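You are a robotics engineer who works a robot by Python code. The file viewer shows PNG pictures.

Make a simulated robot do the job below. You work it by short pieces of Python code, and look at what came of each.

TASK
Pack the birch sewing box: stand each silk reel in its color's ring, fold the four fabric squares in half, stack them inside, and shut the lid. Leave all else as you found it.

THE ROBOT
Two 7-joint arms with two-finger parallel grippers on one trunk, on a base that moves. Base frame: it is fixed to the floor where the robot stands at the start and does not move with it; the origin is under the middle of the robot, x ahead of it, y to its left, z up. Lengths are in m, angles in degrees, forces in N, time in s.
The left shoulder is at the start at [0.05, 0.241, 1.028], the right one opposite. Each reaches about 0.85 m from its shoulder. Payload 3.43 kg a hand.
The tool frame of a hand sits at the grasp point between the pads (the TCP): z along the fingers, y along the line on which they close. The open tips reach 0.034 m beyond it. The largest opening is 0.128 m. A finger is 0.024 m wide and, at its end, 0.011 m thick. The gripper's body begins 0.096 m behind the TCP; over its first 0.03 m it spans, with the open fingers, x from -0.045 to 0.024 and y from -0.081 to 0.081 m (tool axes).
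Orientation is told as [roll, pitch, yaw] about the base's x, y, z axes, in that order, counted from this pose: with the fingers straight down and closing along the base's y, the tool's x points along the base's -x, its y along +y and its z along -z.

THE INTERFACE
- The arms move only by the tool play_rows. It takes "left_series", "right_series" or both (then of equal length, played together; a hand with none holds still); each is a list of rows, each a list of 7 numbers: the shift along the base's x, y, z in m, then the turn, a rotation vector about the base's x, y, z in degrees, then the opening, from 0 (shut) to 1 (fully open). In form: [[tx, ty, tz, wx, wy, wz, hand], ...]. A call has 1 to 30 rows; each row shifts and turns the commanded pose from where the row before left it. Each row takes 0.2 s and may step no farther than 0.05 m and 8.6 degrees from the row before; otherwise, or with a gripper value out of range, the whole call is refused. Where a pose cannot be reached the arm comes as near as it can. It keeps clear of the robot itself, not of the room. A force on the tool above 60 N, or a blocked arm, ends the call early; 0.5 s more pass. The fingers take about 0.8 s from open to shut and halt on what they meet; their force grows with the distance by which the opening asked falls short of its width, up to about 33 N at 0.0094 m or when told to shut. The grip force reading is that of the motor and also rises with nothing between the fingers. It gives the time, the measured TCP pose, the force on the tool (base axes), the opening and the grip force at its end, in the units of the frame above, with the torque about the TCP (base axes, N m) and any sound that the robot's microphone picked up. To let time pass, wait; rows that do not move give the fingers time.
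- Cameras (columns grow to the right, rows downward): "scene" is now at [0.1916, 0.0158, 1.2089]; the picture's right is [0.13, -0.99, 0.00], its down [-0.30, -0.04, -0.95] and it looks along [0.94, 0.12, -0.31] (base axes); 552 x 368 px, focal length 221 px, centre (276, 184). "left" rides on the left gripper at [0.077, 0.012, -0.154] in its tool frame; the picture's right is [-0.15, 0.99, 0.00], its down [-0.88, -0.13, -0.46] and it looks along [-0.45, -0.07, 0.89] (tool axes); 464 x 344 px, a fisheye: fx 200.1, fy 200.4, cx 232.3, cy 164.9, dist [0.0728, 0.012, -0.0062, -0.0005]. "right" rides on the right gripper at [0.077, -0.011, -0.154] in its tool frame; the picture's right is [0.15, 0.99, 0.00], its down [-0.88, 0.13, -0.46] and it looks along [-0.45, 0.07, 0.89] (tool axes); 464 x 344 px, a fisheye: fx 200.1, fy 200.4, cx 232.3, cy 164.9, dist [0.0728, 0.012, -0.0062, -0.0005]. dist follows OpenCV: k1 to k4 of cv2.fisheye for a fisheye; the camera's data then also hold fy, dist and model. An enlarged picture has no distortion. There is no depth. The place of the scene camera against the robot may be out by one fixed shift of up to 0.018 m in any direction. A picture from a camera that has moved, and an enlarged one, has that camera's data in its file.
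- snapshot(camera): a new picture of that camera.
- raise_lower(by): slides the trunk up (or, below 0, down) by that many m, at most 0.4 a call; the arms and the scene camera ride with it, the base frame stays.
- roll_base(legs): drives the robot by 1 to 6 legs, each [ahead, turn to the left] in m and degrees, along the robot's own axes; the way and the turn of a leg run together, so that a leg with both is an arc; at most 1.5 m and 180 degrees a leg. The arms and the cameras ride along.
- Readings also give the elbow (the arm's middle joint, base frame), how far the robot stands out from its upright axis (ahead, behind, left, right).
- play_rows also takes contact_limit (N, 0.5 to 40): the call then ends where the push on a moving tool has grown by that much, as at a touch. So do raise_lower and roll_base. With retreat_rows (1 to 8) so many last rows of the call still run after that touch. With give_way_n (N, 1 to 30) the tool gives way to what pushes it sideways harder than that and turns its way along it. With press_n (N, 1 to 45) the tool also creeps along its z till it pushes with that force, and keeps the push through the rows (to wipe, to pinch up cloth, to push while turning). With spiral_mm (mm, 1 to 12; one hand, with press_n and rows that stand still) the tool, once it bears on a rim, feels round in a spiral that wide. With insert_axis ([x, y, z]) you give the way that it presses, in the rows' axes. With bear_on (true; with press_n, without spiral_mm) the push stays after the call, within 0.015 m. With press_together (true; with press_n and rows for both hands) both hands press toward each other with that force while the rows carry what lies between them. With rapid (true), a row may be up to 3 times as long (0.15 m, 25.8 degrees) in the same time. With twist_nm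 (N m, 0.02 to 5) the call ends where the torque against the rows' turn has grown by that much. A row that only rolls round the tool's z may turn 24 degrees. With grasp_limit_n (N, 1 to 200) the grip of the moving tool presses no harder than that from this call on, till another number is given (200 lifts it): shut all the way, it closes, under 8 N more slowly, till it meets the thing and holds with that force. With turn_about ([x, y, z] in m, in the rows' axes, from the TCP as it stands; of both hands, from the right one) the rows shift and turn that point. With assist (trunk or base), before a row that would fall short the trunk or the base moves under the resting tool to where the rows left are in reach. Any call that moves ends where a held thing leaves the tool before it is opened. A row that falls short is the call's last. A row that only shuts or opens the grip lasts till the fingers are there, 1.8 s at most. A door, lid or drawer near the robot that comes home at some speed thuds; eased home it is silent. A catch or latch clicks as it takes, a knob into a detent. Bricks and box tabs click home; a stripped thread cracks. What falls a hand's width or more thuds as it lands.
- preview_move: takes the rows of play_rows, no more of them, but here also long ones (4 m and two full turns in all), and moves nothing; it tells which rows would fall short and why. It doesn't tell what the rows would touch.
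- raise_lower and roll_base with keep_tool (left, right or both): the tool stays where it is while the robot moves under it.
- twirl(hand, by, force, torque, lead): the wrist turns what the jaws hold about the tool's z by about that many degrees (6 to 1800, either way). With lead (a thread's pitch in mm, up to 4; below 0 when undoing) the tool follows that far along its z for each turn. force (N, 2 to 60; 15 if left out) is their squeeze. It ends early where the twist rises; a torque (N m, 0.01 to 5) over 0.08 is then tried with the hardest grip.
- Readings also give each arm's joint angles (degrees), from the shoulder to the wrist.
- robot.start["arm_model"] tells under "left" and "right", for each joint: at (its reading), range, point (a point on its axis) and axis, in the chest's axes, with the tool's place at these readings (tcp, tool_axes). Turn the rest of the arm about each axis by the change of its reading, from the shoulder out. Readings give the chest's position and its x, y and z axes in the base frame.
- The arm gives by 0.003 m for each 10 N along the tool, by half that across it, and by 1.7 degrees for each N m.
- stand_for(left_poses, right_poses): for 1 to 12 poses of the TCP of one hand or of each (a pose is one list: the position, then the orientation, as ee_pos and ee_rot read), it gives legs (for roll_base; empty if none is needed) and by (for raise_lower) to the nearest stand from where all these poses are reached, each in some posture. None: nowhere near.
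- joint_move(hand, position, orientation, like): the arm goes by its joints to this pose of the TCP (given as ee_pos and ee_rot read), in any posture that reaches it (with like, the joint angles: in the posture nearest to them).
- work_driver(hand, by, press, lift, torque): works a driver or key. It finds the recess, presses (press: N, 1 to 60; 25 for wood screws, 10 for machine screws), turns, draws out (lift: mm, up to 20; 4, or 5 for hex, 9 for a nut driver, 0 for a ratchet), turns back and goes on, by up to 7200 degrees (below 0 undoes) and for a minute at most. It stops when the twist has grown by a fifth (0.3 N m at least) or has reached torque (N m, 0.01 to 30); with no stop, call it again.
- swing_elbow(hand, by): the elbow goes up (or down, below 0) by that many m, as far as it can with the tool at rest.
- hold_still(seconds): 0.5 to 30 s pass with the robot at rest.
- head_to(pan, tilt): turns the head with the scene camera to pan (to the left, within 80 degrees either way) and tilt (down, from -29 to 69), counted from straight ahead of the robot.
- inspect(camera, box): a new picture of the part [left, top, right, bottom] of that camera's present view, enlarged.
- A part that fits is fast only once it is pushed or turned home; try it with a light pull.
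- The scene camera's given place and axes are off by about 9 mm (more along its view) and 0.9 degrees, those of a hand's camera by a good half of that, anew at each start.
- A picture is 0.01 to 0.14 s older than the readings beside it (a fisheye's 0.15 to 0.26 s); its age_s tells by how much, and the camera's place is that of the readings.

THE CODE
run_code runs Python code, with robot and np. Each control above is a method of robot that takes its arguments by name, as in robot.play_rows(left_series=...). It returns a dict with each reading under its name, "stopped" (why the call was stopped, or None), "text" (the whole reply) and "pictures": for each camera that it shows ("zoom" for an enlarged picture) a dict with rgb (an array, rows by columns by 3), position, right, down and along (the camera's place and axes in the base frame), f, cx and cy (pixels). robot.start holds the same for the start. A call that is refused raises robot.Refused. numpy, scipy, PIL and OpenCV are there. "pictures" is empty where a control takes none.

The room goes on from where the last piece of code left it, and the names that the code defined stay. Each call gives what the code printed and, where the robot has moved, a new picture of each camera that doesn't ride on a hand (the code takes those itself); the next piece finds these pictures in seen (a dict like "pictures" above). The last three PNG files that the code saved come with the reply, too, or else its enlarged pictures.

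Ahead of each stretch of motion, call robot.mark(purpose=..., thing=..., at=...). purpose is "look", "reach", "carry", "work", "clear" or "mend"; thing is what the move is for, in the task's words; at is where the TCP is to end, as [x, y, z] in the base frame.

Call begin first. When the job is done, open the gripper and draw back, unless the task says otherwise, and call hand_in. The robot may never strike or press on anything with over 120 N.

Request:
begin()

```text
The code runs in /workdir/runs/start0.
time: 0.0
left_ee_pos: [0.4864, 0.3542, 1.1072]
left_ee_rot: [0.1, 0.0, 0.1]
left_ft_force: [0.0, 0.0, 0.0]
left_wrist_torque: [0.0, 0.0, 0.0]
left_width: 0.1281
left_gripper_force: 0.0
left_joint angles: [-37.5, 143.2, 54.7, 59.4, 124.3, -110.8, 16.0]
left_elbow: [0.216, 0.414, 1.226]
right_ee_pos: [0.4272, -0.1066, 1.113]
right_ee_rot: [0.0, 0.0, 0.1]
right_ft_force: [0.0, 0.0, 0.0]
right_wrist_torque: [0.0, 0.0, 0.0]
right_width: 0.1281
right_gripper_force: 0.0
right_joint angles: [150.4, 14.9, -124.2, 73.4, -32.7, 98.7, -135.6]
right_elbow: [0.21, -0.305, 1.287]
trunk travel left (down, up): [-0.2, 0.201]
robot x, y, heading: [0.0015, 0.0042, -0.0]
stands out: [0.53, 0.28, 0.48, 0.38]
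chest position: [-0.0, -0.0, 1.0285]
chest axes: [[1.0, 0.0, 0.0], [0.0, 1.0, 0.0], [0.0, 0.0, 1.0]]
head pan, tilt: [7.4, 17.9]
at 0 s; pictures: scene
```

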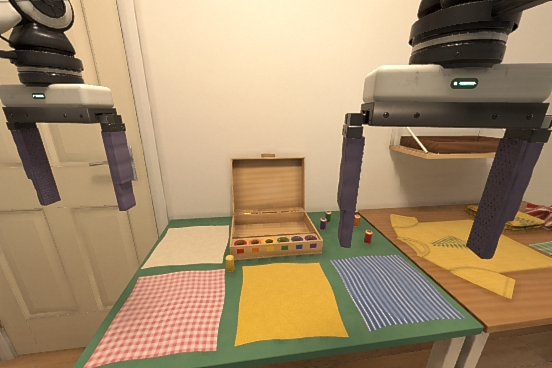

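```python
import numpy as np, cv2, json
from PIL import Image
print(robot.start.keys())
for k,v in robot.start.items():
    if k not in('pictures','text'): print(k, v)
p=robot.start['pictures']['scene']
print({k:v for k,v in p.items() if k!='rgb'})
z=robot.inspect(camera='scene',box=[210,140,390,280])
print(z['text'])
Image.fromarray(z['pictures']['zoom']['rgb']).save('z1.png')
print({k:v for k,v in z['pictures']['zoom'].items() if k!='rgb'})
l=robot.snapshot(camera='left'); r=robot.snapshot(camera='right')
Image.fromarray(l['pictures']['left']['rgb']).save('l.png');Image.fromarray(r['pictures']['right']['rgb']).save('r.png')
print({k:v for k,v in l['pictures']['left'].items() if k!='rgb'})
```

```text
dict_keys(['stopped', 'text', 'time', 'left_ee_pos', 'left_ee_rot', 'left_ft_force', 'left_wrist_torque', 'left_width', 'left_gripper_force', 'left_joint angles', 'left_elbow', 'right_ee_pos', 'right_ee_rot', 'right_ft_force', 'right_wrist_torque', 'right_width', 'right_gripper_force', 'right_joint angles', 'right_elbow', 'trunk travel left (down, up)', 'robot x, y, heading', 'stands out', 'chest position', 'chest axes', 'head pan, tilt', 'pictures', 'arm_model'])
stopped None
time 0.0
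left_ee_pos [0.4864, 0.3542, 1.1072]
left_ee_rot [0.1, 0.0, 0.1]
left_ft_force [0.0, 0.0, 0.0]
left_wrist_torque [0.0, 0.0, 0.0]
left_width 0.1281
left_gripper_force 0.0
left_joint angles [-37.5, 143.2, 54.7, 59.4, 124.3, -110.8, 16.0]
left_elbow [0.216, 0.414, 1.226]
right_ee_pos [0.4272, -0.1066, 1.113]
right_ee_rot [0.0, 0.0, 0.1]
right_ft_force [0.0, 0.0, 0.0]
right_wrist_torque [0.0, 0.0, 0.0]
right_width 0.1281
right_gripper_force 0.0
right_joint angles [150.4, 14.9, -124.2, 73.4, -32.7, 98.7, -135.6]
right_elbow [0.21, -0.305, 1.287]
trunk travel left (down, up) [-0.2, 0.201]
robot x, y, heading [0.0015, 0.0042, -0.0]
stands out [0.53, 0.28, 0.48, 0.38]
chest position [-0.0, -0.0, 1.0285]
chest axes [[1.0, 0.0, 0.0], [0.0, 1.0, 0.0], [0.0, 0.0, 1.0]]
head pan, tilt [7.4, 17.9]
arm_model {'left': {'at': [-37.49, 143.15, 54.73, 59.39, 124.27, -110.84, 15.99], 'range': [[-66.0, 170.0], [-23.0, 147.0], [-147.0, 147.0], [2.0, 144.0], [-164.0, 164.0], [-115.0, 115.0], [-172.0, 172.0]], 'point': [[0.05, 0.1768, 0.0], [0.05, 0.2412, 0.0], [0.0953, 0.2969, 0.0591], [0.2161, 0.414, 0.1976], [0.3031, 0.4063, 0.2422], [0.4864, 0.3539, 0.3147], [0.4864, 0.354, 0.2597]], 'axis': [[0.0, -1.0, 0.0], [0.7935, 0.0, -0.6086], [-0.487, -0.5997, -0.635], [0.4371, 0.4621, -0.7716], [-0.8988, 0.2569, -0.3552], [-0.2743, -0.9616, -0.0015], [0.0, -0.0016, 1.0]], 'slides': [False, False, False, False, False, False, False], 'tcp': [0.4864, 0.3543, 0.0787], 'tool_axes': [[-1.0, -0.0012, 0.0], [-0.0012, 1.0, 0.0016], [0.0, 0.0016, -1.0]]}, 'right': {'at': [150.36, 14.87, -124.17, 73.38, -32.73, 98.73, -135.57], 'range': [[-66.0, 170.0], [-23.0, 147.0], [-147.0, 147.0], [2.0, 144.0], [-164.0, 164.0], [-115.0, 115.0], [-172.0, 172.0]], 'point': [[0.05, -0.1767, 0.0], [0.05, -0.2411, 0.0], [0.0944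, -0.265, 0.0781], [0.21, -0.3047, 0.2586], [0.2835, -0.2477, 0.2897], [0.4273, -0.1064, 0.3205], [0.4273, -0.1064, 0.2655]], 'axis': [[0.0, -1.0, 0.0], [0.8692, 0.0, -0.4945], [0.4779, -0.2567, 0.8401], [-0.6478, 0.5429, 0.5344], [0.7051, 0.6928, 0.1509], [-0.7008, 0.7133, -0.0001], [-0.0005, -0.0007, -1.0]], 'slides': [False, False, False, False, False, False, False], 'tcp': [0.4272, -0.1065, 0.0845], 'tool_axes': [[-1.0, -0.0012, 0.0005], [-0.0012, 1.0, -0.0007], [-0.0005, -0.0007, -1.0]]}}
{'position': array([0.1916, 0.0158, 1.2089]), 'right': array([ 0.1292, -0.9916,  0.    ]), 'down': array([-0.3045, -0.0397, -0.9517]), 'along': array([ 0.9437,  0.123 , -0.3071]), 'f': 221.0, 'cx': 276.0, 'cy': 184.0, 'age_s': 0.048}
2.63 times; it has an f, cx and cy of its own
{'position': array([0.1916, 0.0158, 1.2089]), 'right': array([ 0.1292, -0.9916,  0.    ]), 'down': array([-0.3045, -0.0397, -0.9517]), 'along': array([ 0.9437,  0.123 , -0.3071]), 'f': 580.9, 'cx': 212.9, 'cy': 115.7, 'age_s': 0.048}
{'position': array([0.4092, 0.3652, 1.2613]), 'right': array([0.1463, 0.9892, 0.0011]), 'down': array([ 0.8815, -0.1309,  0.4536]), 'along': array([ 0.4488, -0.0655, -0.8911]), 'f': 200.1, 'cx': 232.3, 'cy': 164.9, 'fy': 200.4, 'dist': array([ 0.0728,  0.012 , -0.0062, -0.0005]), 'model': 'fisheye', 'age_s': 0.21}
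at 0 s; pictures: z1.png, l.png, r.png
```

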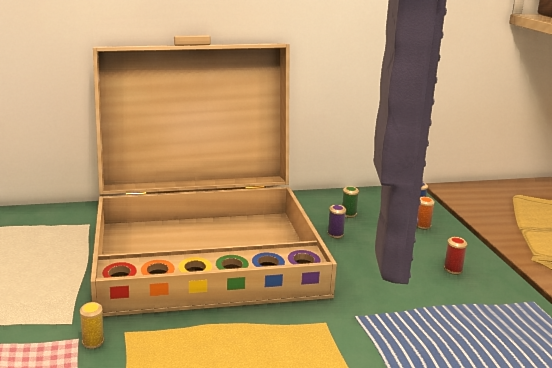

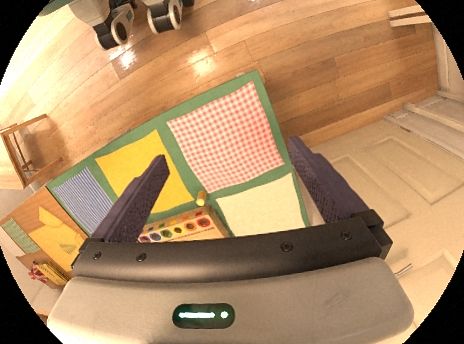

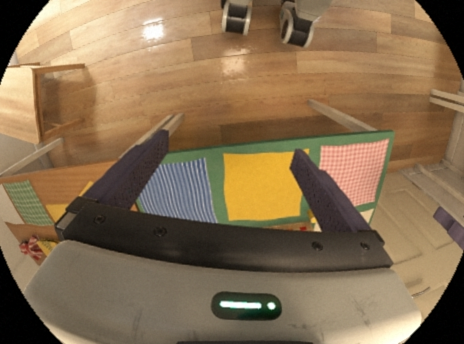

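```python
P={}
P['s0']=robot.start['pictures']['scene']; P['l0']=l['pictures']['left']; P['r0']=r['pictures']['right']
def zoom(cam,box,name):
    z=robot.inspect(camera=cam,box=list(box))['pictures']['zoom']
    P[name]=z; Image.fromarray(z['rgb']).save(name+'.png'); return z
def snap(cam,name,scale=2):
    z=robot.snapshot(camera=cam)['pictures'][cam]
    P[name]=z; im=Image.fromarray(z['rgb']); im.resize((im.width*scale,im.height*scale),Image.LANCZOS).save(name+'.png'); return z
def ray(p,u,v):
    if p.get('model')=='fisheye':
        K=np.array([[p['f'],0,p['cx']],[0,p['fy'],p['cy']],[0,0,1.]])
        x=(u-p['cx'])/p['f']; y=(v-p['cy'])/p['fy']; td=np.hypot(x,y); th=td; k=p['dist']
        for i in range(20):
            f=th*(1+k[0]*th**2+k[1]*th**4+k[2]*th**6+k[3]*th**8)-td
            df=1+3*k[0]*th**2+5*k[1]*th**4+7*k[2]*th**6+9*k[3]*th**8
            th-=f/df
        s=np.sin(th)/max(td,1e-9)
        d=x*s*p['right']+y*s*p['down']+np.cos(th)*p['along']
    else:
        d=(u-p['cx'])/p['f']*p['right']+(v-p['cy'])/p.get('fy',p['f'])*p['down']+p['along']
    return np.array(p['position']),d/np.linalg.norm(d)
def onz(p,u,v,z):
    if isinstance(p,str): p=P[p]
    o,d=ray(p,u,v); return o+d*(z-o[2])/d[2]
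def proj(p,X):
    if isinstance(p,str): p=P[p]
    d=np.array(X)-p['position']; x,y,z=d@p['right'],d@p['down'],d@p['along']
    if p.get('model')=='fisheye':
        r=np.hypot(x,y); th=np.arctan2(r,z);k=p['dist']
        td=th*(1+k[0]*th**2+k[1]*th**4+k[2]*th**6+k[3]*th**8)
        return np.array([p['cx']+p['f']*td*x/r,p['cy']+p['fy']*td*y/r])
    return np.array([p['cx']+p['f']*x/z,p['cy']+p.get('fy',p['f'])*y/z])
def tri(obs):
    A=np.zeros((3,3));b=np.zeros(3);R=[]
    for n,u,v in obs:
        o,d=ray(P[n],u,v);M=np.eye(3)-np.outer(d,d);A+=M;b+=M@o;R.append((o,M))
    X=np.linalg.solve(A,b)
    return X,[round(float(np.linalg.norm(M@(X-o))),4) for o,M in R]
np.set_printoptions(precision=4,suppress=True)
zoom('scene',[70,210,310,368],'sA')
zoom('scene',[270,200,510,360],'sB')
zoom('left',[120,60,320,260],'lA')
for n in ['sA','sB','lA']: print({k:v for k,v in P[n].items() if k!='rgb'},P[n]['rgb'].shape)
```

```text
{'position': array([0.1916, 0.0158, 1.2089]), 'right': array([ 0.1292, -0.9916,  0.    ]), 'down': array([-0.3045, -0.0397, -0.9517]), 'along': array([ 0.9437,  0.123 , -0.3071]), 'f': 508.3, 'cx': 473.8, 'cy': -55.2, 'age_s': 0.048} (368, 552, 3)
{'position': array([0.1916, 0.0158, 1.2089]), 'right': array([ 0.1292, -0.9916,  0.    ]), 'down': array([-0.3045, -0.0397, -0.9517]), 'along': array([ 0.9437,  0.123 , -0.3071]), 'f': 508.3, 'cx': 13.8, 'cy': -36.8, 'age_s': 0.048} (368, 552, 3)
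{'position': array([0.4092, 0.3652, 1.2613]), 'right': array([0.1463, 0.9892, 0.0011]), 'down': array([ 0.8815, -0.1309,  0.4536]), 'along': array([ 0.4488, -0.0655, -0.8911]), 'f': 396.4, 'cx': 264.3, 'cy': 244.9, 'age_s': 0.21} (464, 464, 3)
at 0 s; pictures: sA.png, sB.png, lA.png
```

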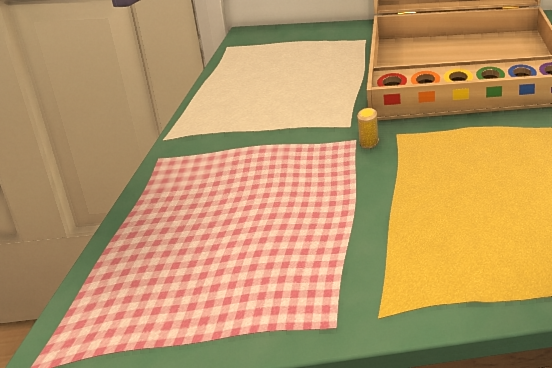

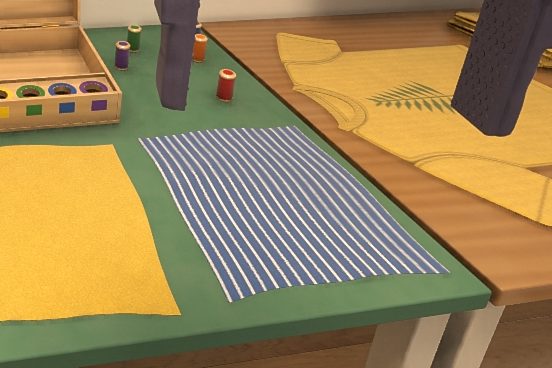

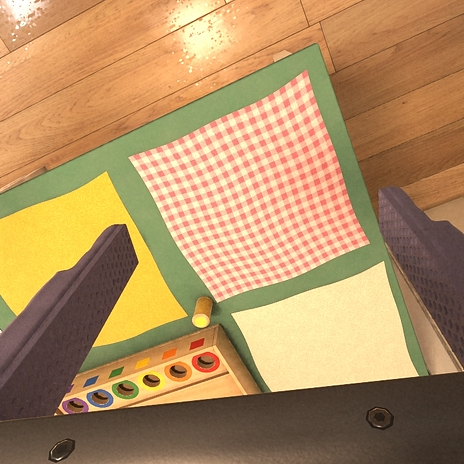

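```python
zoom('right',[130,110,400,250],'rA')
for nm,o in dict(pink_fr=[('sA',336,328),('lA',128,156)],pink_fl=[('sA',32,367),('lA',307,69)],pink_br=[('sA',355,141),('lA',217,303)],pink_bl=[('sA',158,158),('lA',370,245)],
  yel_fl=[('sA',378,318),('lA',107,171)],yel_bl=[('sA',397,135),('lA',188,316)],cr_fl=[('sA',163,140),('lA',385,261)],cr_fr=[('sA',350,126),('lA',231,314)],
  yreel=[('sA',367,112),('lA',201,321)],redring=[('sA',392,79),('lA',207,362)]).items():
    print(nm,*tri(o))
```

```text
pink_fr [0.506  0.1757 0.7474] [0.0083, 0.0083]
pink_fl [0.4396 0.4144 0.7464] [0.0049, 0.0049]
pink_br [0.7465 0.2452 0.7498] [0.0096, 0.0096]
pink_bl [0.6796 0.4828 0.7509] [0.0095, 0.0095]
yel_fl [0.5213 0.1418 0.7454] [0.0087, 0.0087]
yel_bl [0.7672 0.1935 0.7475] [0.0084, 0.0084]
cr_fl [0.7127 0.5038 0.7483] [0.0076, 0.0076]
cr_fr [0.7706 0.2623 0.752 ] [0.0079, 0.0079]
yreel [0.7446 0.2263 0.7968] [0.0073, 0.0073]
redring [0.8258 0.2169 0.795 ] [0.0059, 0.0059]
at 0 s; pictures: rA.png
```

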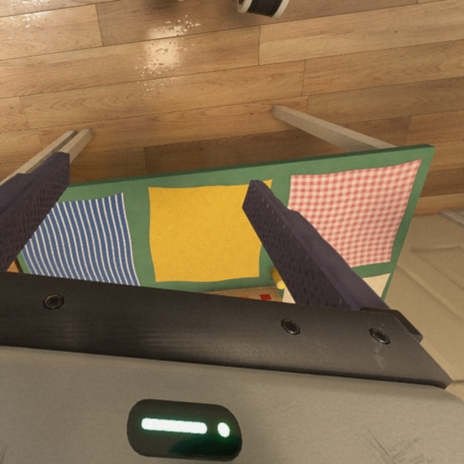

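```python
def projN(p,X):
    d=X-p['position']; x,y,z=d@p['right'],d@p['down'],d@p['along']
    if p.get('model')=='fisheye':
        r=np.hypot(x,y)+1e-12; th=np.arctan2(r,z);k=p['dist']
        td=th*(1+k[0]*th**2+k[1]*th**4+k[2]*th**6+k[3]*th**8)
        return p['cx']+p['f']*td*x/r,p['cy']+p['fy']*td*y/r
    z=np.where(z>1e-3,z,1e-3)
    return p['cx']+p['f']*x/z,p['cy']+p.get('fy',p['f'])*y/z
def ortho(names,z,xr,yr,res=0.001,name='o',grid=0.05,yaw=0,org=(0,0)):
    # image up=+x, left=+y   (in frame rotated by yaw about org)
    H=int((xr[1]-xr[0])/res);W=int((yr[1]-yr[0])/res)
    xs=xr[1]-np.arange(H)*res; ys=yr[1]-np.arange(W)*res
    A,B=np.meshgrid(xs,ys,indexing='ij'); c,s=np.cos(np.radians(yaw)),np.sin(np.radians(yaw))
    X=np.stack([org[0]+c*A-s*B,org[1]+s*A+c*B,np.full_like(A,z)],-1)
    out=np.zeros((H,W,3),np.uint8)
    for n in names:
        p=P[n];u,v=projN(p,X);h,w=p['rgb'].shape[:2]
        im=cv2.remap(np.ascontiguousarray(p['rgb']),u.astype(np.float32),v.astype(np.float32),cv2.INTER_CUBIC)
        m=(u>=0)&(u<w-1)&(v>=0)&(v<h-1); out[m]=im[m]
    raw=out.copy()
    if grid:
        for x in np.arange(np.ceil(xr[0]/grid)*grid,xr[1],grid):
            i=int(round((xr[1]-x)/res)); ov=out.copy(); cv2.line(ov,(0,i),(W,i),(0,0,0),1); out=cv2.addWeighted(ov,.3,out,.7,0); cv2.putText(out,'%.2f'%x,(2,i-2),0,0.4,(255,255,255),1)
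        for y in np.arange(np.ceil(yr[0]/grid)*grid,yr[1],grid):
            j=int(round((yr[1]-y)/res)); ov=out.copy(); cv2.line(ov,(j,0),(j,H),(0,0,0),1); out=cv2.addWeighted(ov,.3,out,.7,0); cv2.putText(out,'%.2f'%y,(j+2,12),0,0.4,(255,255,255),1)
    Image.fromarray(out).save(name+'.png'); return raw
P['z1']=z['pictures']['zoom'] if 'pictures' in z else z
ortho(['s0','sA','sB','z1'],0.748,(0.35,1.2),(-0.55,0.6),name='o1');
ortho(['l0','lA'],0.748,(0.35,1.2),(-0.55,0.6),name='o2');
ortho(['r0','rA'],0.748,(0.35,1.2),(-0.55,0.6),name='o3');
```

```text
at 0 s; pictures: o1.png, o2.png, o3.png
```

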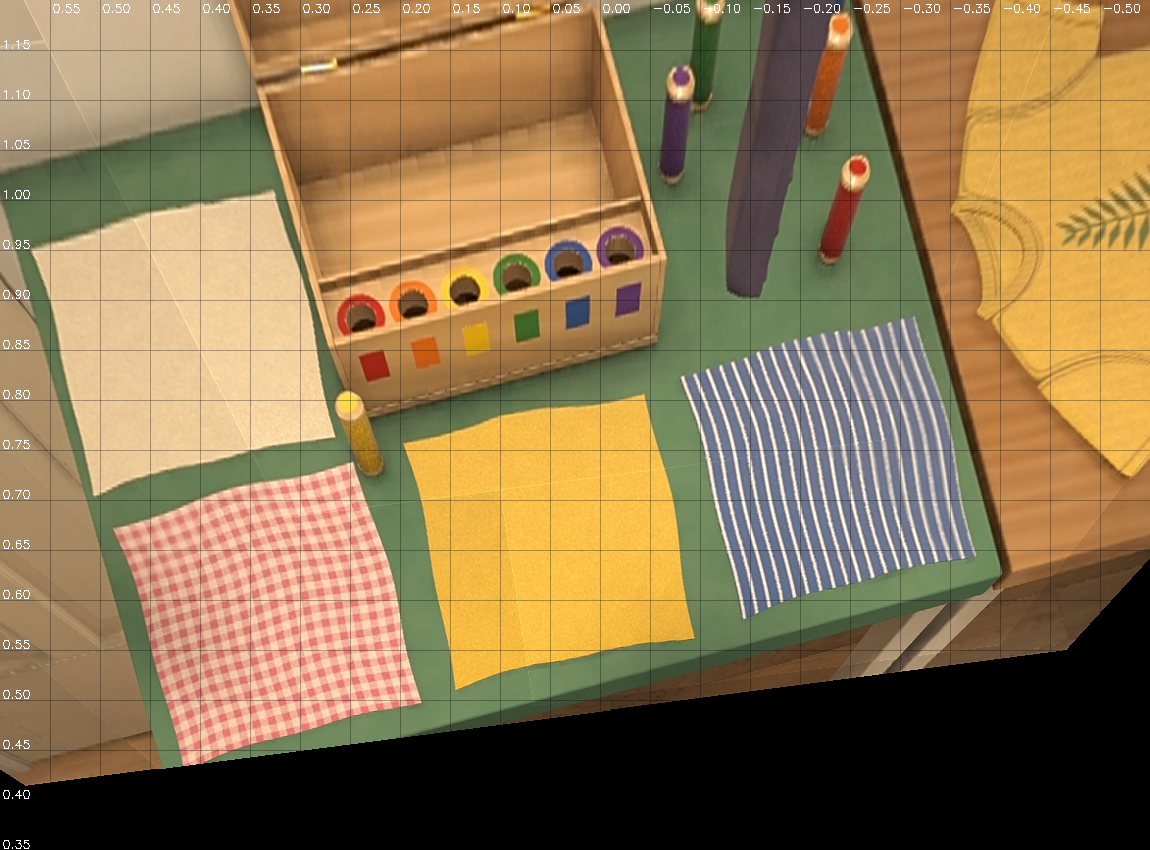

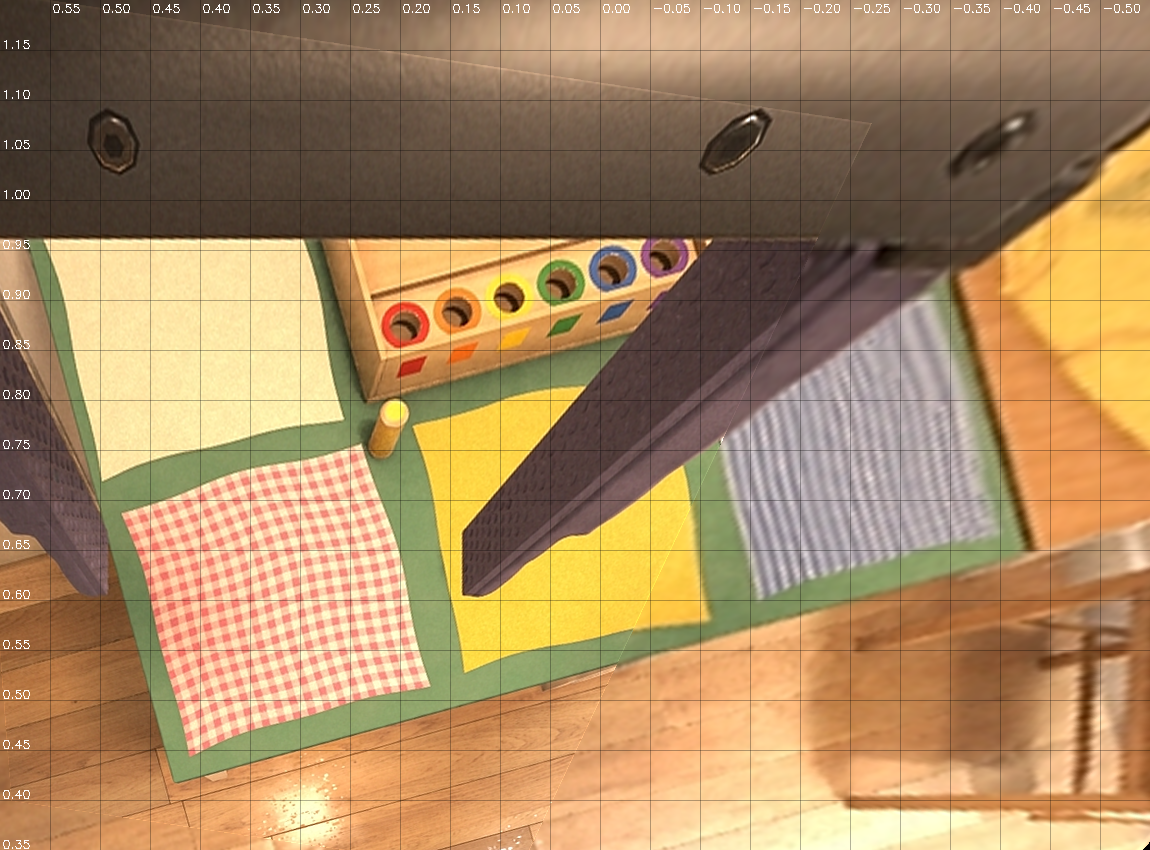

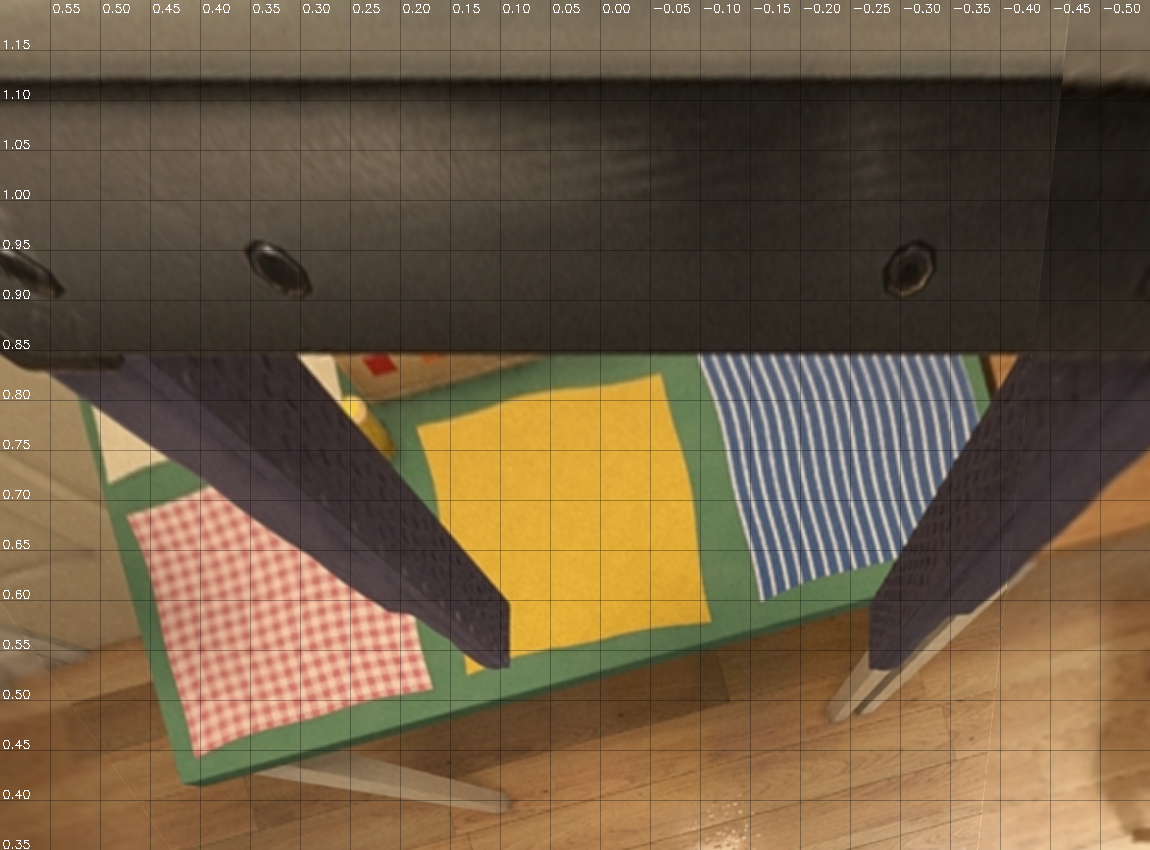

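```python
zoom('right',[150,0,400,160],'rB')
zoom('scene',[222,145,332,265],'sC')
zoom('scene',[310,195,390,255],'sD')
```

```text
at 0 s; pictures: rB.png, sC.png, sD.png
```

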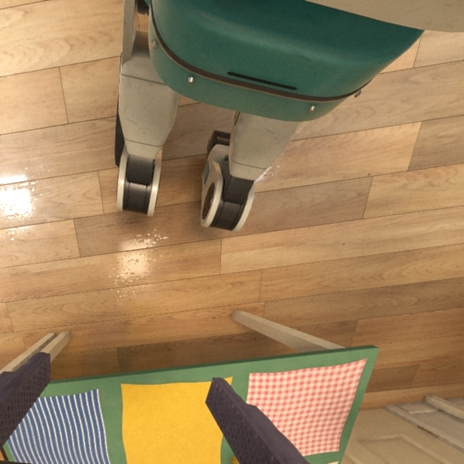

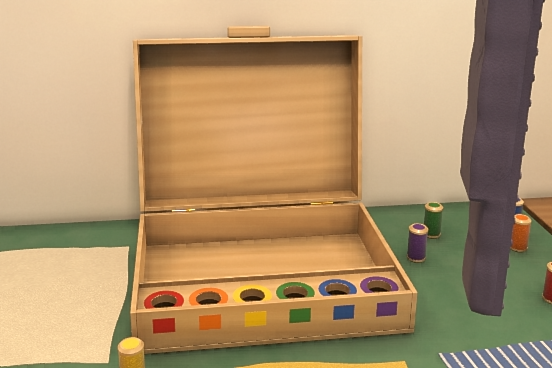

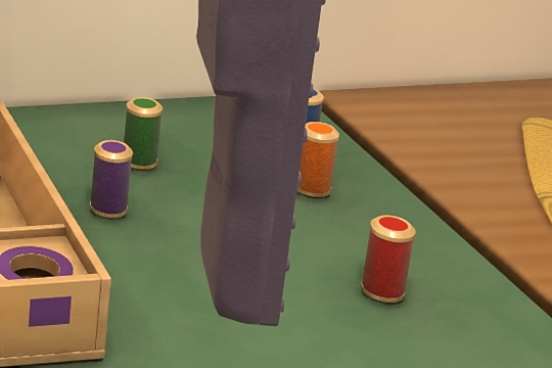

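```python
zoom('left',[40,0,240,120],'lB')
for n in ['l0','r0']:
    im=Image.fromarray(P[n]['rgb']); im.resize((im.width*2,im.height*2),Image.LANCZOS).save(n+'.png')
for pitch in (0,-20,-30,-45):
    s=robot.stand_for(right_poses=[[1.115,-0.115,0.81,0,pitch,15],[1.13,-0.25,0.81,0,pitch,15],[0.89,0.0,0.82,0,pitch,15]])
    print(pitch,{k:v for k,v in s.items() if k!='pictures'})
```

```text
0 {'stopped': None, 'text': 'legs: [[0.0, -31.0], [0.4373, 0.0], [0.0, 121.0]]\nby: 0.0', 'legs': [[0.0, -31.0], [0.4373, 0.0], [0.0, 121.0]], 'by': 0.0}
-20 {'stopped': None, 'text': 'legs: [[0.0, -31.0], [0.4373, 0.0], [0.0, 91.0]]\nby: 0.0', 'legs': [[0.0, -31.0], [0.4373, 0.0], [0.0, 91.0]], 'by': 0.0}
-30 {'stopped': None, 'text': 'legs: [[0.0, -11.3], [0.3824, 0.0], [0.0, 41.3]]\nby: 0.0', 'legs': [[0.0, -11.3], [0.3824, 0.0], [0.0, 41.3]], 'by': 0.0}
-45 {'stopped': None, 'text': 'legs: [[0.375, 0.0], [0.0, 15.0]]\nby: 0.0', 'legs': [[0.375, 0.0], [0.0, 15.0]], 'by': 0.0}
at 0 s; pictures: scene, lB.png, l0.png, r0.png
```

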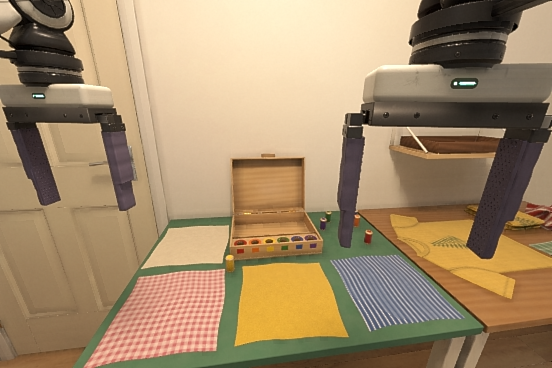

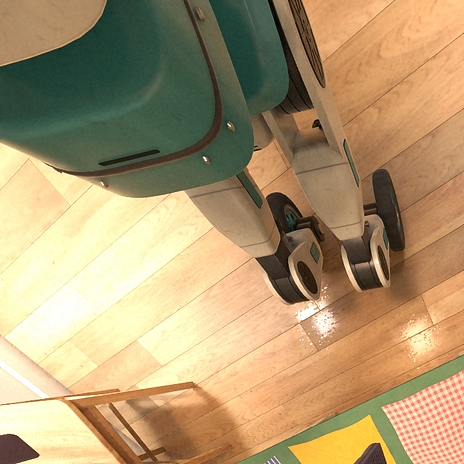

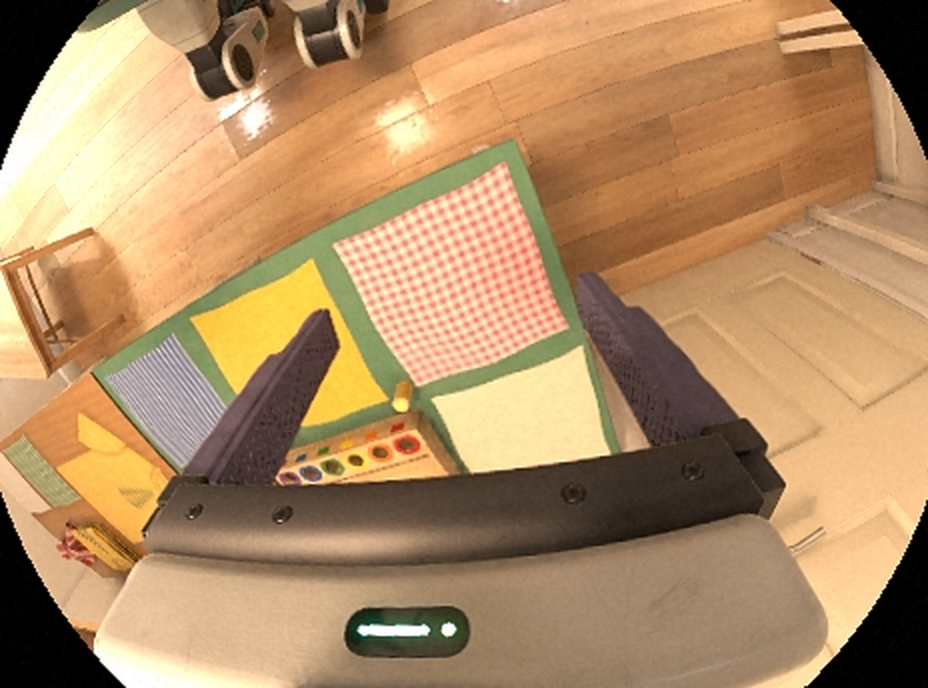

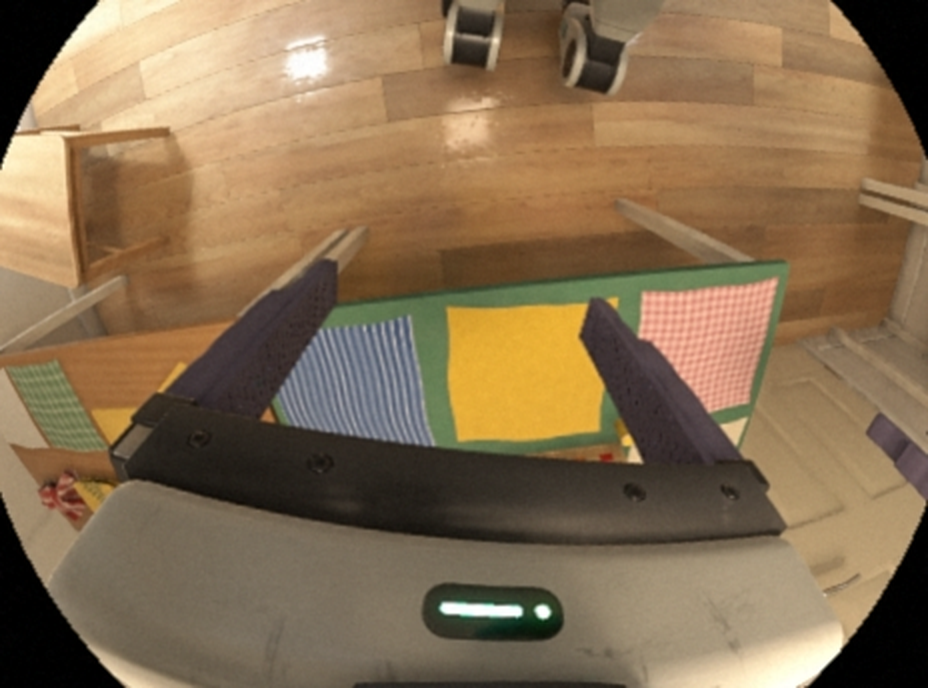

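```python
for nm,o in dict(kneeL=[('rB',222,228),('lB',368,290)],kneeR=[('rB',137,213),('lB',293,303)],scrR=[('rB',190,80),('lB',104,183)],scrL=[('rB',312,108),('lB',206,160)],
 slotR=[('rB',228,73),('lB',100,163)],slotL=[('rB',295,89),('lB',158,151)],botL=[('rB',305,121),('lB',215,183)]).items(): print(nm,*tri(o))
print('leg L',onz('rB',238,315,0),'leg R',onz('rB',55,335,0))
print('table corners',onz('lA',318,43,.748),onz('l0',92/2,371/2,.748),onz('rB',377,346,.748))
am=robot.start['arm_model']
zoom('right',[170,0,370,60],'rC');
```

```text
kneeL [0.2086 0.1177 0.4186] [0.0021, 0.0021]
kneeR [ 0.2117 -0.125   0.4381] [0.0009, 0.0009]
scrR [ 0.142  -0.0797  0.8336] [0.0, 0.0]
scrL [0.1437 0.0731 0.8346] [0.0003, 0.0003]
slotR [ 0.1431 -0.042   0.86  ] [0.0003, 0.0003]
slotL [0.1439 0.0363 0.8591] [0.0001, 0.0001]
botL [0.1591 0.0694 0.833 ] [0.0041, 0.0041]
leg L [0.4645 0.4202 0.    ] leg R [ 0.6924 -0.4594  0.    ]
table corners [0.4182 0.427  0.748 ] [ 0.6496 -0.4243  0.748 ] [0.4146 0.4127 0.748 ]
at 0 s; pictures: rC.png
```

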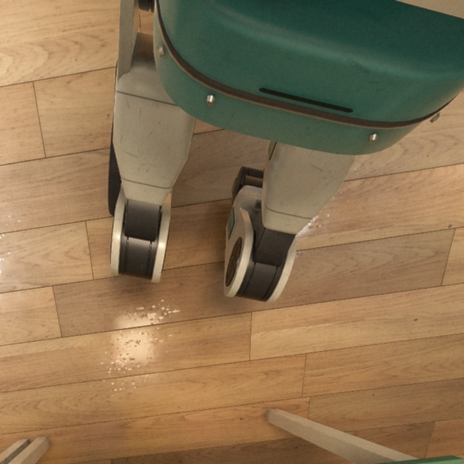

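```python
from scipy.optimize import least_squares, fsolve
from scipy.spatial.transform import Rotation as Rot
YAW=15.2
def arc(st,leg):
    x,y,h=st; a,t=leg; t=np.radians(t); h=np.radians(h)
    c=a if abs(t)<1e-9 else a*np.sin(t/2)/(t/2)
    return np.array([x+c*np.cos(h+t/2),y+c*np.sin(h+t/2),np.degrees(h+t)])
def nt2xy(n,t):
    c,s=np.cos(np.radians(YAW)),np.sin(np.radians(YAW)); return np.array([c*n-s*t,s*n+c*t])
def xy2nt(X):
    c,s=np.cos(np.radians(YAW)),np.sin(np.radians(YAW)); return np.r_[c*X[0]+s*X[1],-s*X[0]+c*X[1],X[2:]]
goal=nt2xy(0.29,-0.14); st=np.array([0.0015,0.0042,0])
f=lambda q: (arc(arc(st,(q[0],q[1])),(q[2],YAW-q[1]))[:2]-goal).tolist()+[q[0]-0.7*q[2]]
q=fsolve(f,[0.15,-20,0.2]); print(q,goal)
robot.mark(purpose='reach',thing='silk reels',at=[0.76,-0.05,1.11])
r=robot.roll_base(legs=[[float(q[0]),float(q[1])],[float(q[2]),float(YAW-q[1])]])
print(r['text'])
r=robot.head_to(pan=0,tilt=42); print(r['text'])
```

```text
[  0.1355 -31.5959   0.1936] [ 0.3166 -0.0591]
time: 4.3
left_ee_pos: [0.6834, 0.4128, 1.1073]
left_ee_rot: [0.1, 0.0, 15.8]
left_ft_force: [0.6, 1.1, 0.6]
left_wrist_torque: [-0.23, 0.04, -0.21]
left_width: 0.1281
left_gripper_force: 0.1
left_joint angles: [-37.5, 143.2, 54.7, 59.3, 124.3, -110.9, 15.9]
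left_elbow: [0.407, 0.397, 1.226]
right_ee_pos: [0.7516, -0.0465, 1.113]
right_ee_rot: [-0.1, 0.0, 15.9]
right_ft_force: [-1.0, 0.7, -0.7]
right_wrist_torque: [-0.25, -0.36, 0.06]
right_width: 0.1281
right_gripper_force: 0.1
right_joint angles: [150.3, 14.9, -124.0, 73.4, -32.9, 98.8, -135.5]
right_elbow: [0.597, -0.297, 1.287]
trunk travel left (down, up): [-0.2, 0.201]
robot x, y, heading: [0.3112, -0.0637, 16.0]
stands out: [0.53, 0.28, 0.48, 0.38]
chest position: [0.3117, -0.0603, 1.0285]
chest axes: [[0.9623, 0.2719, -0.0001], [-0.2719, 0.9623, -0.0001], [0.0, 0.0001, 1.0]]
head pan, tilt: [7.4, 17.9]
time: 5.6
left_ee_pos: [0.6833, 0.413, 1.1075]
left_ee_rot: [0.1, 0.0, 15.9]
left_ft_force: [0.2, 1.1, 0.9]
left_wrist_torque: [-0.23, -0.03, -0.2]
left_width: 0.1281
left_gripper_force: 0.0
left_joint angles: [-37.5, 143.2, 54.7, 59.3, 124.3, -110.9, 15.9]
left_elbow: [0.407, 0.397, 1.226]
right_ee_pos: [0.7519, -0.0465, 1.113]
right_ee_rot: [0.0, 0.0, 15.9]
right_ft_force: [-1.2, 1.0, -0.8]
right_wrist_torque: [-0.3, -0.38, 0.06]
right_width: 0.1281
right_gripper_force: 0.0
right_joint angles: [150.3, 14.9, -124.0, 73.4, -32.8, 98.8, -135.5]
right_elbow: [0.597, -0.296, 1.287]
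trunk travel left (down, up): [-0.2, 0.201]
robot x, y, heading: [0.3114, -0.0637, 16.0]
stands out: [0.53, 0.28, 0.48, 0.38]
chest position: [0.3119, -0.0604, 1.0285]
chest axes: [[0.9622, 0.2722, 0.0], [-0.2722, 0.9622, 0.0], [0.0, 0.0, 1.0]]
head pan, tilt: [0.0, 42.0]
at 6 s; pictures: scene
```

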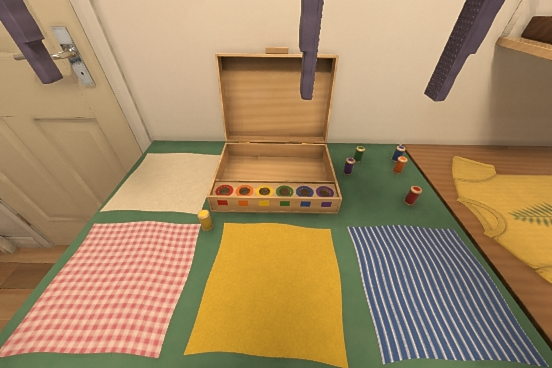

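```python
P['s1']=seen['scene']
print({k:v for k,v in P['s1'].items() if k!='rgb'})
zoom('scene',[195,125,355,232],'s1box')
zoom('scene',[330,135,440,215],'s1reel')
snap('right','r1'); 
```

```text
{'position': array([ 0.4817, -0.0124,  1.1601]), 'right': array([ 0.2717, -0.9624,  0.    ]), 'down': array([-0.6434, -0.1816, -0.7437]), 'along': array([ 0.7157,  0.202 , -0.6686]), 'f': 221.0, 'cx': 276.0, 'cy': 184.0, 'age_s': 0.018}
at 6 s; pictures: s1box.png, s1reel.png, r1.png
```

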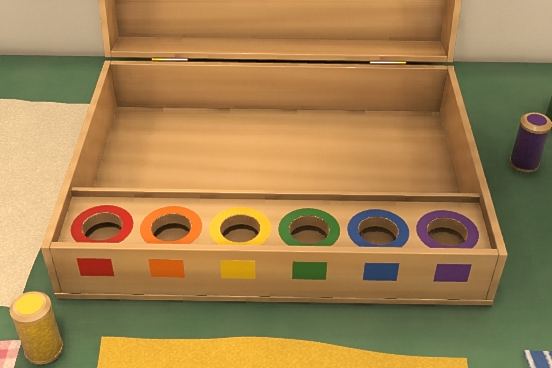

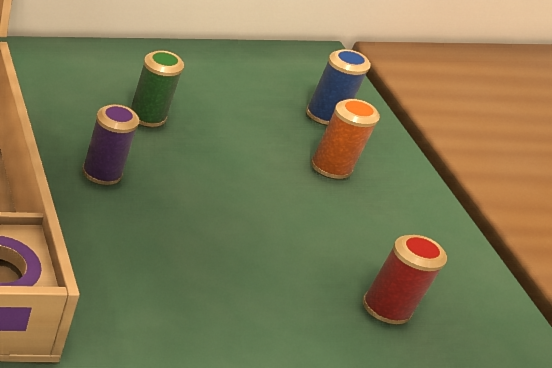

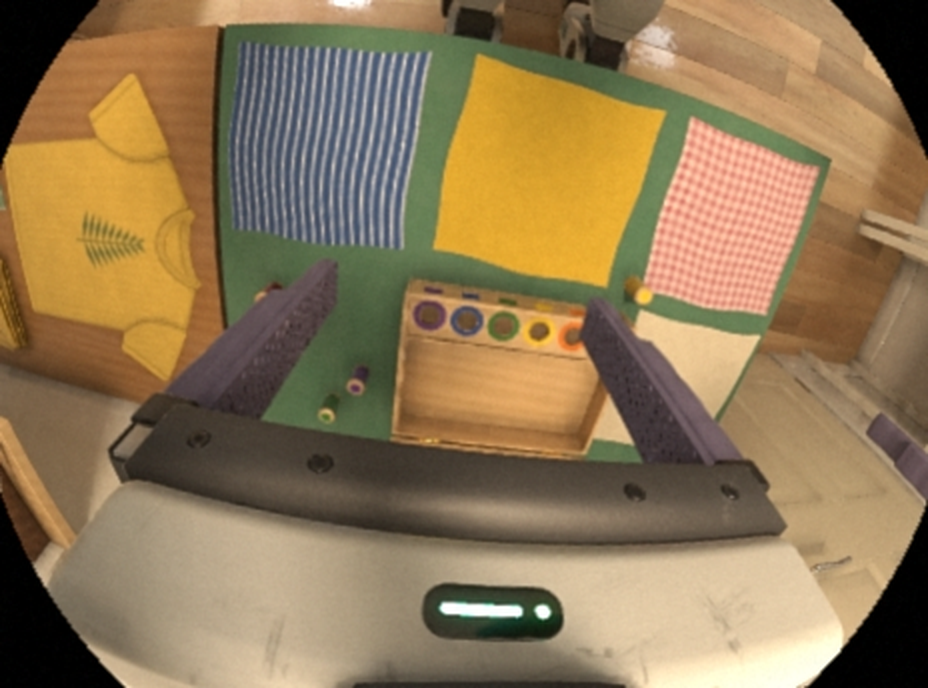

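```python
snap('left','l1'); 
zoom('right',[200,130,350,250],'r1box')
zoom('left',[110,130,260,260],'l1box')
```

```text
at 6 s; pictures: l1.png, r1box.png, l1box.png
```

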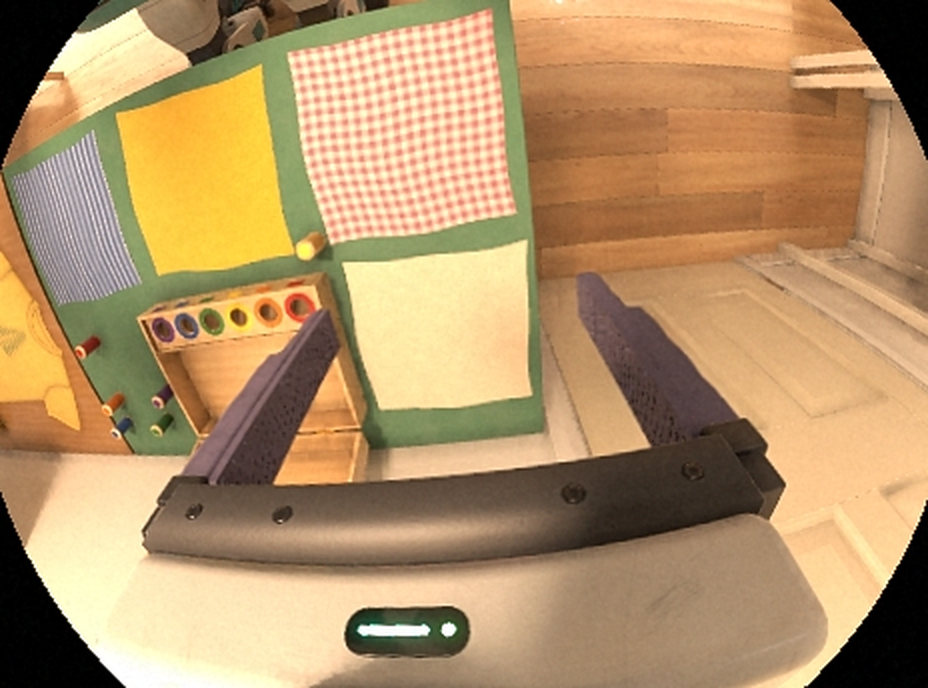

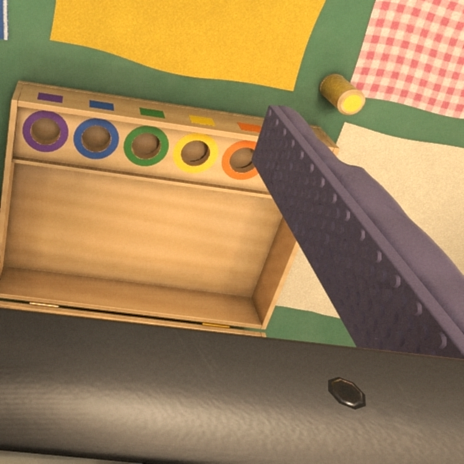

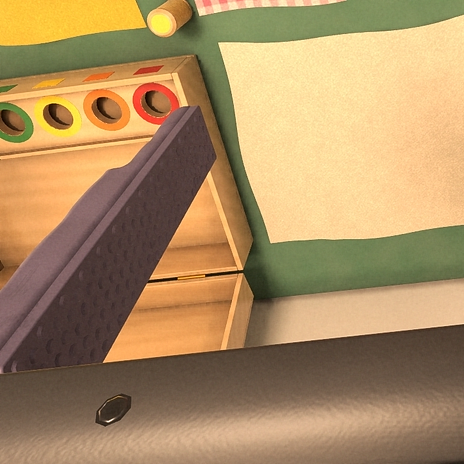

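```python
def zat(cam,base,X,half,name,save=False):
    u,v=proj(P[base],X); h,w=P[base]['rgb'].shape[:2]
    a=half*(1.5 if cam=='scene' else 1)
    box=[max(0,u-a),max(0,v-half),min(w,u+a),min(h,v+half)]
    z=robot.inspect(camera=cam,box=[int(round(b)) for b in box])['pictures']['zoom']; z['cam']=cam; P[name]=z
    if save: Image.fromarray(z['rgb']).save(name+'.png')
    return z
def sheet(names,out,cols=3,scale=1,ticks=True):
    ims=[]
    for n in names:
        im=np.ascontiguousarray(P[n]['rgb']).copy()
        if scale!=1: im=cv2.resize(im,None,fx=scale,fy=scale,interpolation=cv2.INTER_CUBIC)
        cv2.putText(im,n,(3,14),0,0.5,(255,255,255),1); ims.append(im)
    H=max(i.shape[0] for i in ims);W=max(i.shape[1] for i in ims);rows=(len(ims)+cols-1)//cols
    S=np.zeros((H*rows,W*min(cols,len(ims)),3),np.uint8)
    for k,i in enumerate(ims): S[(k//cols)*H:(k//cols)*H+i.shape[0],(k%cols)*W:(k%cols)*W+i.shape[1]]=i
    Image.fromarray(S).save(out+'.png')
for nm,o in dict(purple=[('s1reel',118,114),('r1',357/2,386/2),('l1',159/2,401/2)],green=[('s1reel',165,59),('r1',327/2,415/2),('l1',157/2,430/2)],red=[('s1reel',422,247),('l1',82/2,352/2)],
  orange=[('s1reel',358,108),('l1',107/2,409/2)],blue=[('s1reel',351,58),('l1',116/2,434/2)],yellow=[('s1box',32,302),('r1box',350,102),('l1box',161,22)],
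  ringY=[('s1box',240,226),('r1box',196,152),('l1box',58,116)],ringG=[('s1box',309,228),('r1box',146,145),('l1box',11,123)],
  boxBR=[('s1box',453,66),('r1',391/2,437/2)],boxBL=[('s1box',104,62),('r1box',266,327),('l1box',245,270)],boxFR=[('s1box',508,253),('r1box',11,98),('l1',136/2,320/2)],boxFL=[('s1box',41,247),('l1box',186,68)]).items():
    X,e=tri(o); print(nm,X,xy2nt(X),e)
zoom('left',[30,140,110,230],'l1reel')
zoom('right',[125,135,215,225],'r1reel')
zoom('left',[65,125,165,190],'l1ring')
```

```text
purple [ 1.0554 -0.084   0.7825] [ 0.9964 -0.3577  0.7825] [0.0067, 0.003, 0.0039]
green [ 1.1302 -0.1133  0.7835] [ 1.061  -0.4057  0.7835] [0.0073, 0.0035, 0.0041]
red [ 0.9758 -0.2471  0.7815] [ 0.8768 -0.4943  0.7815] [0.0066, 0.0066]
orange [ 1.0994 -0.2284  0.7862] [ 1.0011 -0.5087  0.7862] [0.0059, 0.0059]
blue [ 1.1656 -0.2335  0.7846] [ 1.0636 -0.5309  0.7846] [0.0066, 0.0066]
yellow [0.7538 0.2233 0.7881] [0.786  0.0178 0.7881] [0.0083, 0.0034, 0.0053]
ringY [0.8615 0.1177 0.7855] [ 0.8622 -0.1123  0.7855] [0.0088, 0.0029, 0.0064]
ringG [0.876  0.0697 0.7833] [ 0.8636 -0.1624  0.7833] [0.0093, 0.0028, 0.0069]
boxBR [ 1.1583 -0.0018  0.7551] [ 1.1172 -0.3055  0.7551] [0.0008, 0.0008]
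boxBL [1.027  0.3023 0.793 ] [1.0704 0.0224 0.793 ] [0.0086, 0.003, 0.0062]
boxFR [ 0.8818 -0.0696  0.7924] [ 0.8327 -0.2984  0.7924] [0.0106, 0.002, 0.0094]
boxFL [0.7941 0.2431 0.7913] [0.8301 0.0264 0.7913] [0.0042, 0.0042]
at 6 s; pictures: l1reel.png, r1reel.png, l1ring.png
```

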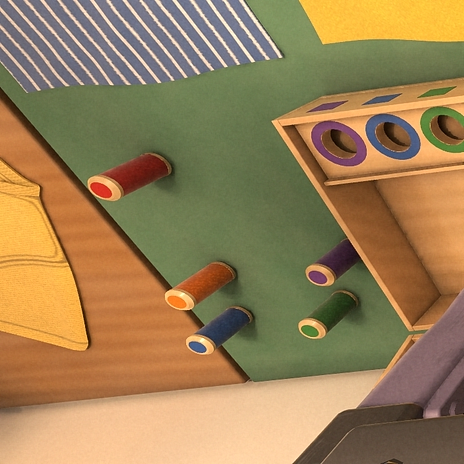

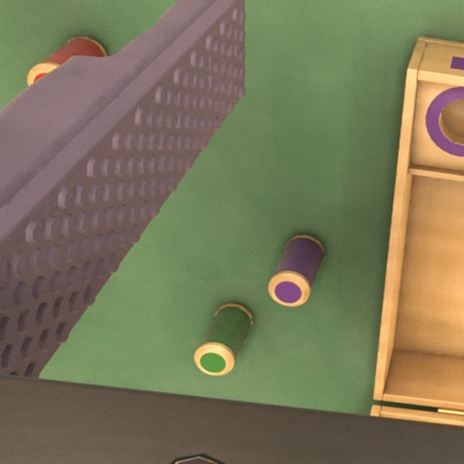

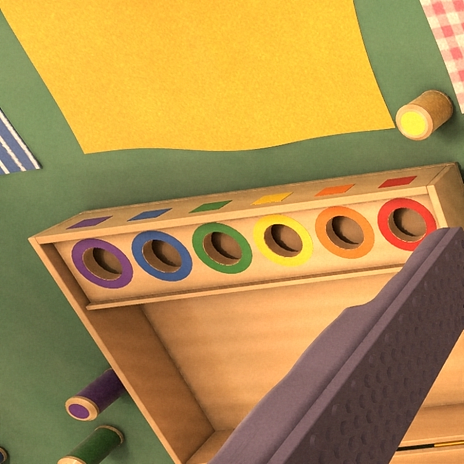

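```python
for n,c in dict(s0='scene',sA='scene',sB='scene',sC='scene',sD='scene',z1='scene',l0='left',lA='left',r0='right',rA='right',rB='right').items(): P[n]['cam']=c;P[n]['stand']=0
for n in ['s1','s1box','s1reel','r1','l1','r1box','l1box','l1reel','r1reel','l1ring']: P[n]['cam']={'s':'scene','r':'right','l':'left'}[n[0]];P[n]['stand']=1
STAND=1
_zoom,_snap=zoom,snap
def zoom(cam,box,name):
    z=_zoom(cam,box,name); z['cam']=cam; z['stand']=STAND; return z
def snap(cam,name,scale=2):
    z=_snap(cam,name,scale); z['cam']=cam; z['stand']=STAND; return z
zoom('scene',[205,165,285,218],'s1rl'); zoom('scene',[265,165,345,218],'s1rr'); zoom('right',[200,135,300,200],'r1ring')
def blob(name,u,v,tol=28,rad=45,fill=True,dbg=None):
    im=cv2.GaussianBlur(np.ascontiguousarray(P[name]['rgb']),(0,0),0.8).astype(np.float32)
    ch=im/(im.sum(2,keepdims=True)+1e-6)*255
    c=ch[v-1:v+2,u-1:u+2].reshape(-1,3).mean(0)
    m=(np.linalg.norm(ch-c,axis=2)<tol).astype(np.uint8)
    yy,xx=np.mgrid[:m.shape[0],:m.shape[1]]; m[(xx-u)**2+(yy-v)**2>rad**2]=0
    n,lab=cv2.connectedComponents(m,connectivity=4); m=(lab==lab[v,u]).astype(np.uint8)
    cs,_=cv2.findContours(m,cv2.RETR_EXTERNAL,cv2.CHAIN_APPROX_NONE); cc=max(cs,key=len)
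    e=cv2.fitEllipse(cc); return e
```

```text
at 6 s; pictures: s1rl.png, s1rr.png, r1ring.png
```

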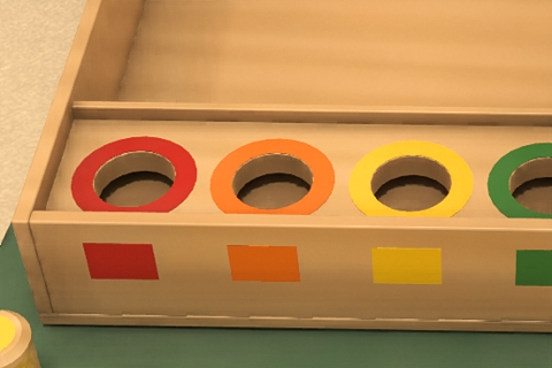

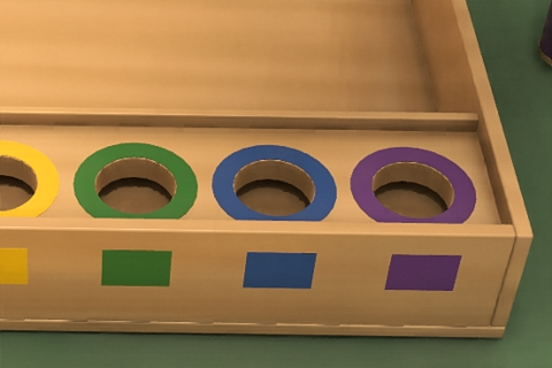

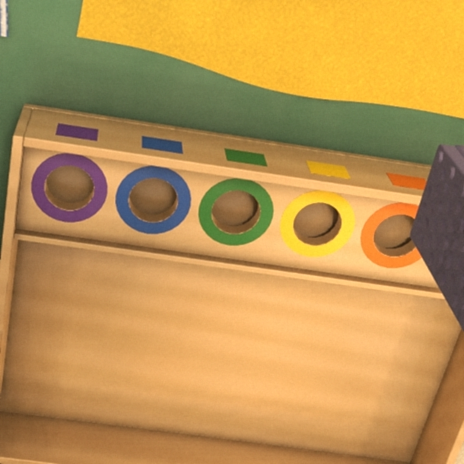

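```python
R0=np.diag([-1.,1,-1])
def Rof(rpy): return Rot.from_euler('xyz',rpy,degrees=True).as_matrix()@R0
last=r
def pose(h,rd=None):
    rd=rd or last; return np.array(rd[h+'_ee_pos']),Rof(rd[h+'_ee_rot'])
zoom('right',[145,120,205,180],'rf1');zoom('right',[270,135,330,195],'rf2');zoom('left',[135,140,195,200],'lf1');zoom('left',[270,125,330,185],'lf2')
def mark_pts(name,pts,col=(0,255,0)):
    im=np.ascontiguousarray(P[name]['rgb']).copy()
    for X in pts:
        u,v=proj(P[name],X); cv2.drawMarker(im,(int(round(u)),int(round(v))),col,cv2.MARKER_CROSS,9,1)
    P[name+'_m']=dict(P[name],rgb=im); return name+'_m'
ns=[]
for h,names in (('right',['rf1','rf2']),('left',['lf1','lf2'])):
    p,R=pose(h)
    pts=[p+R@np.array([x,y,0.034]) for x in(-.012,.012) for y in (-.075,-.064,.064,.075)]
    for n in names: ns.append(mark_pts(n,pts))
    c=P[names[0]]; print(h,R.T@(c['position']-p),R.T@c['right'],R.T@c['down'],R.T@c['along'])
sheet(ns,'sh',cols=2)
```

```text
right [ 0.0767 -0.0116 -0.1536] [ 0.1448  0.9895 -0.0002] [-0.8821  0.1289 -0.4533] [-0.4484  0.0657  0.8914]
left [ 0.0773  0.0115 -0.154 ] [-0.1481  0.9891  0.0001] [-0.8812 -0.132  -0.454 ] [-0.4489 -0.0673  0.891 ]
at 6 s; pictures: lf1.png, lf2.png, sh.png
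```

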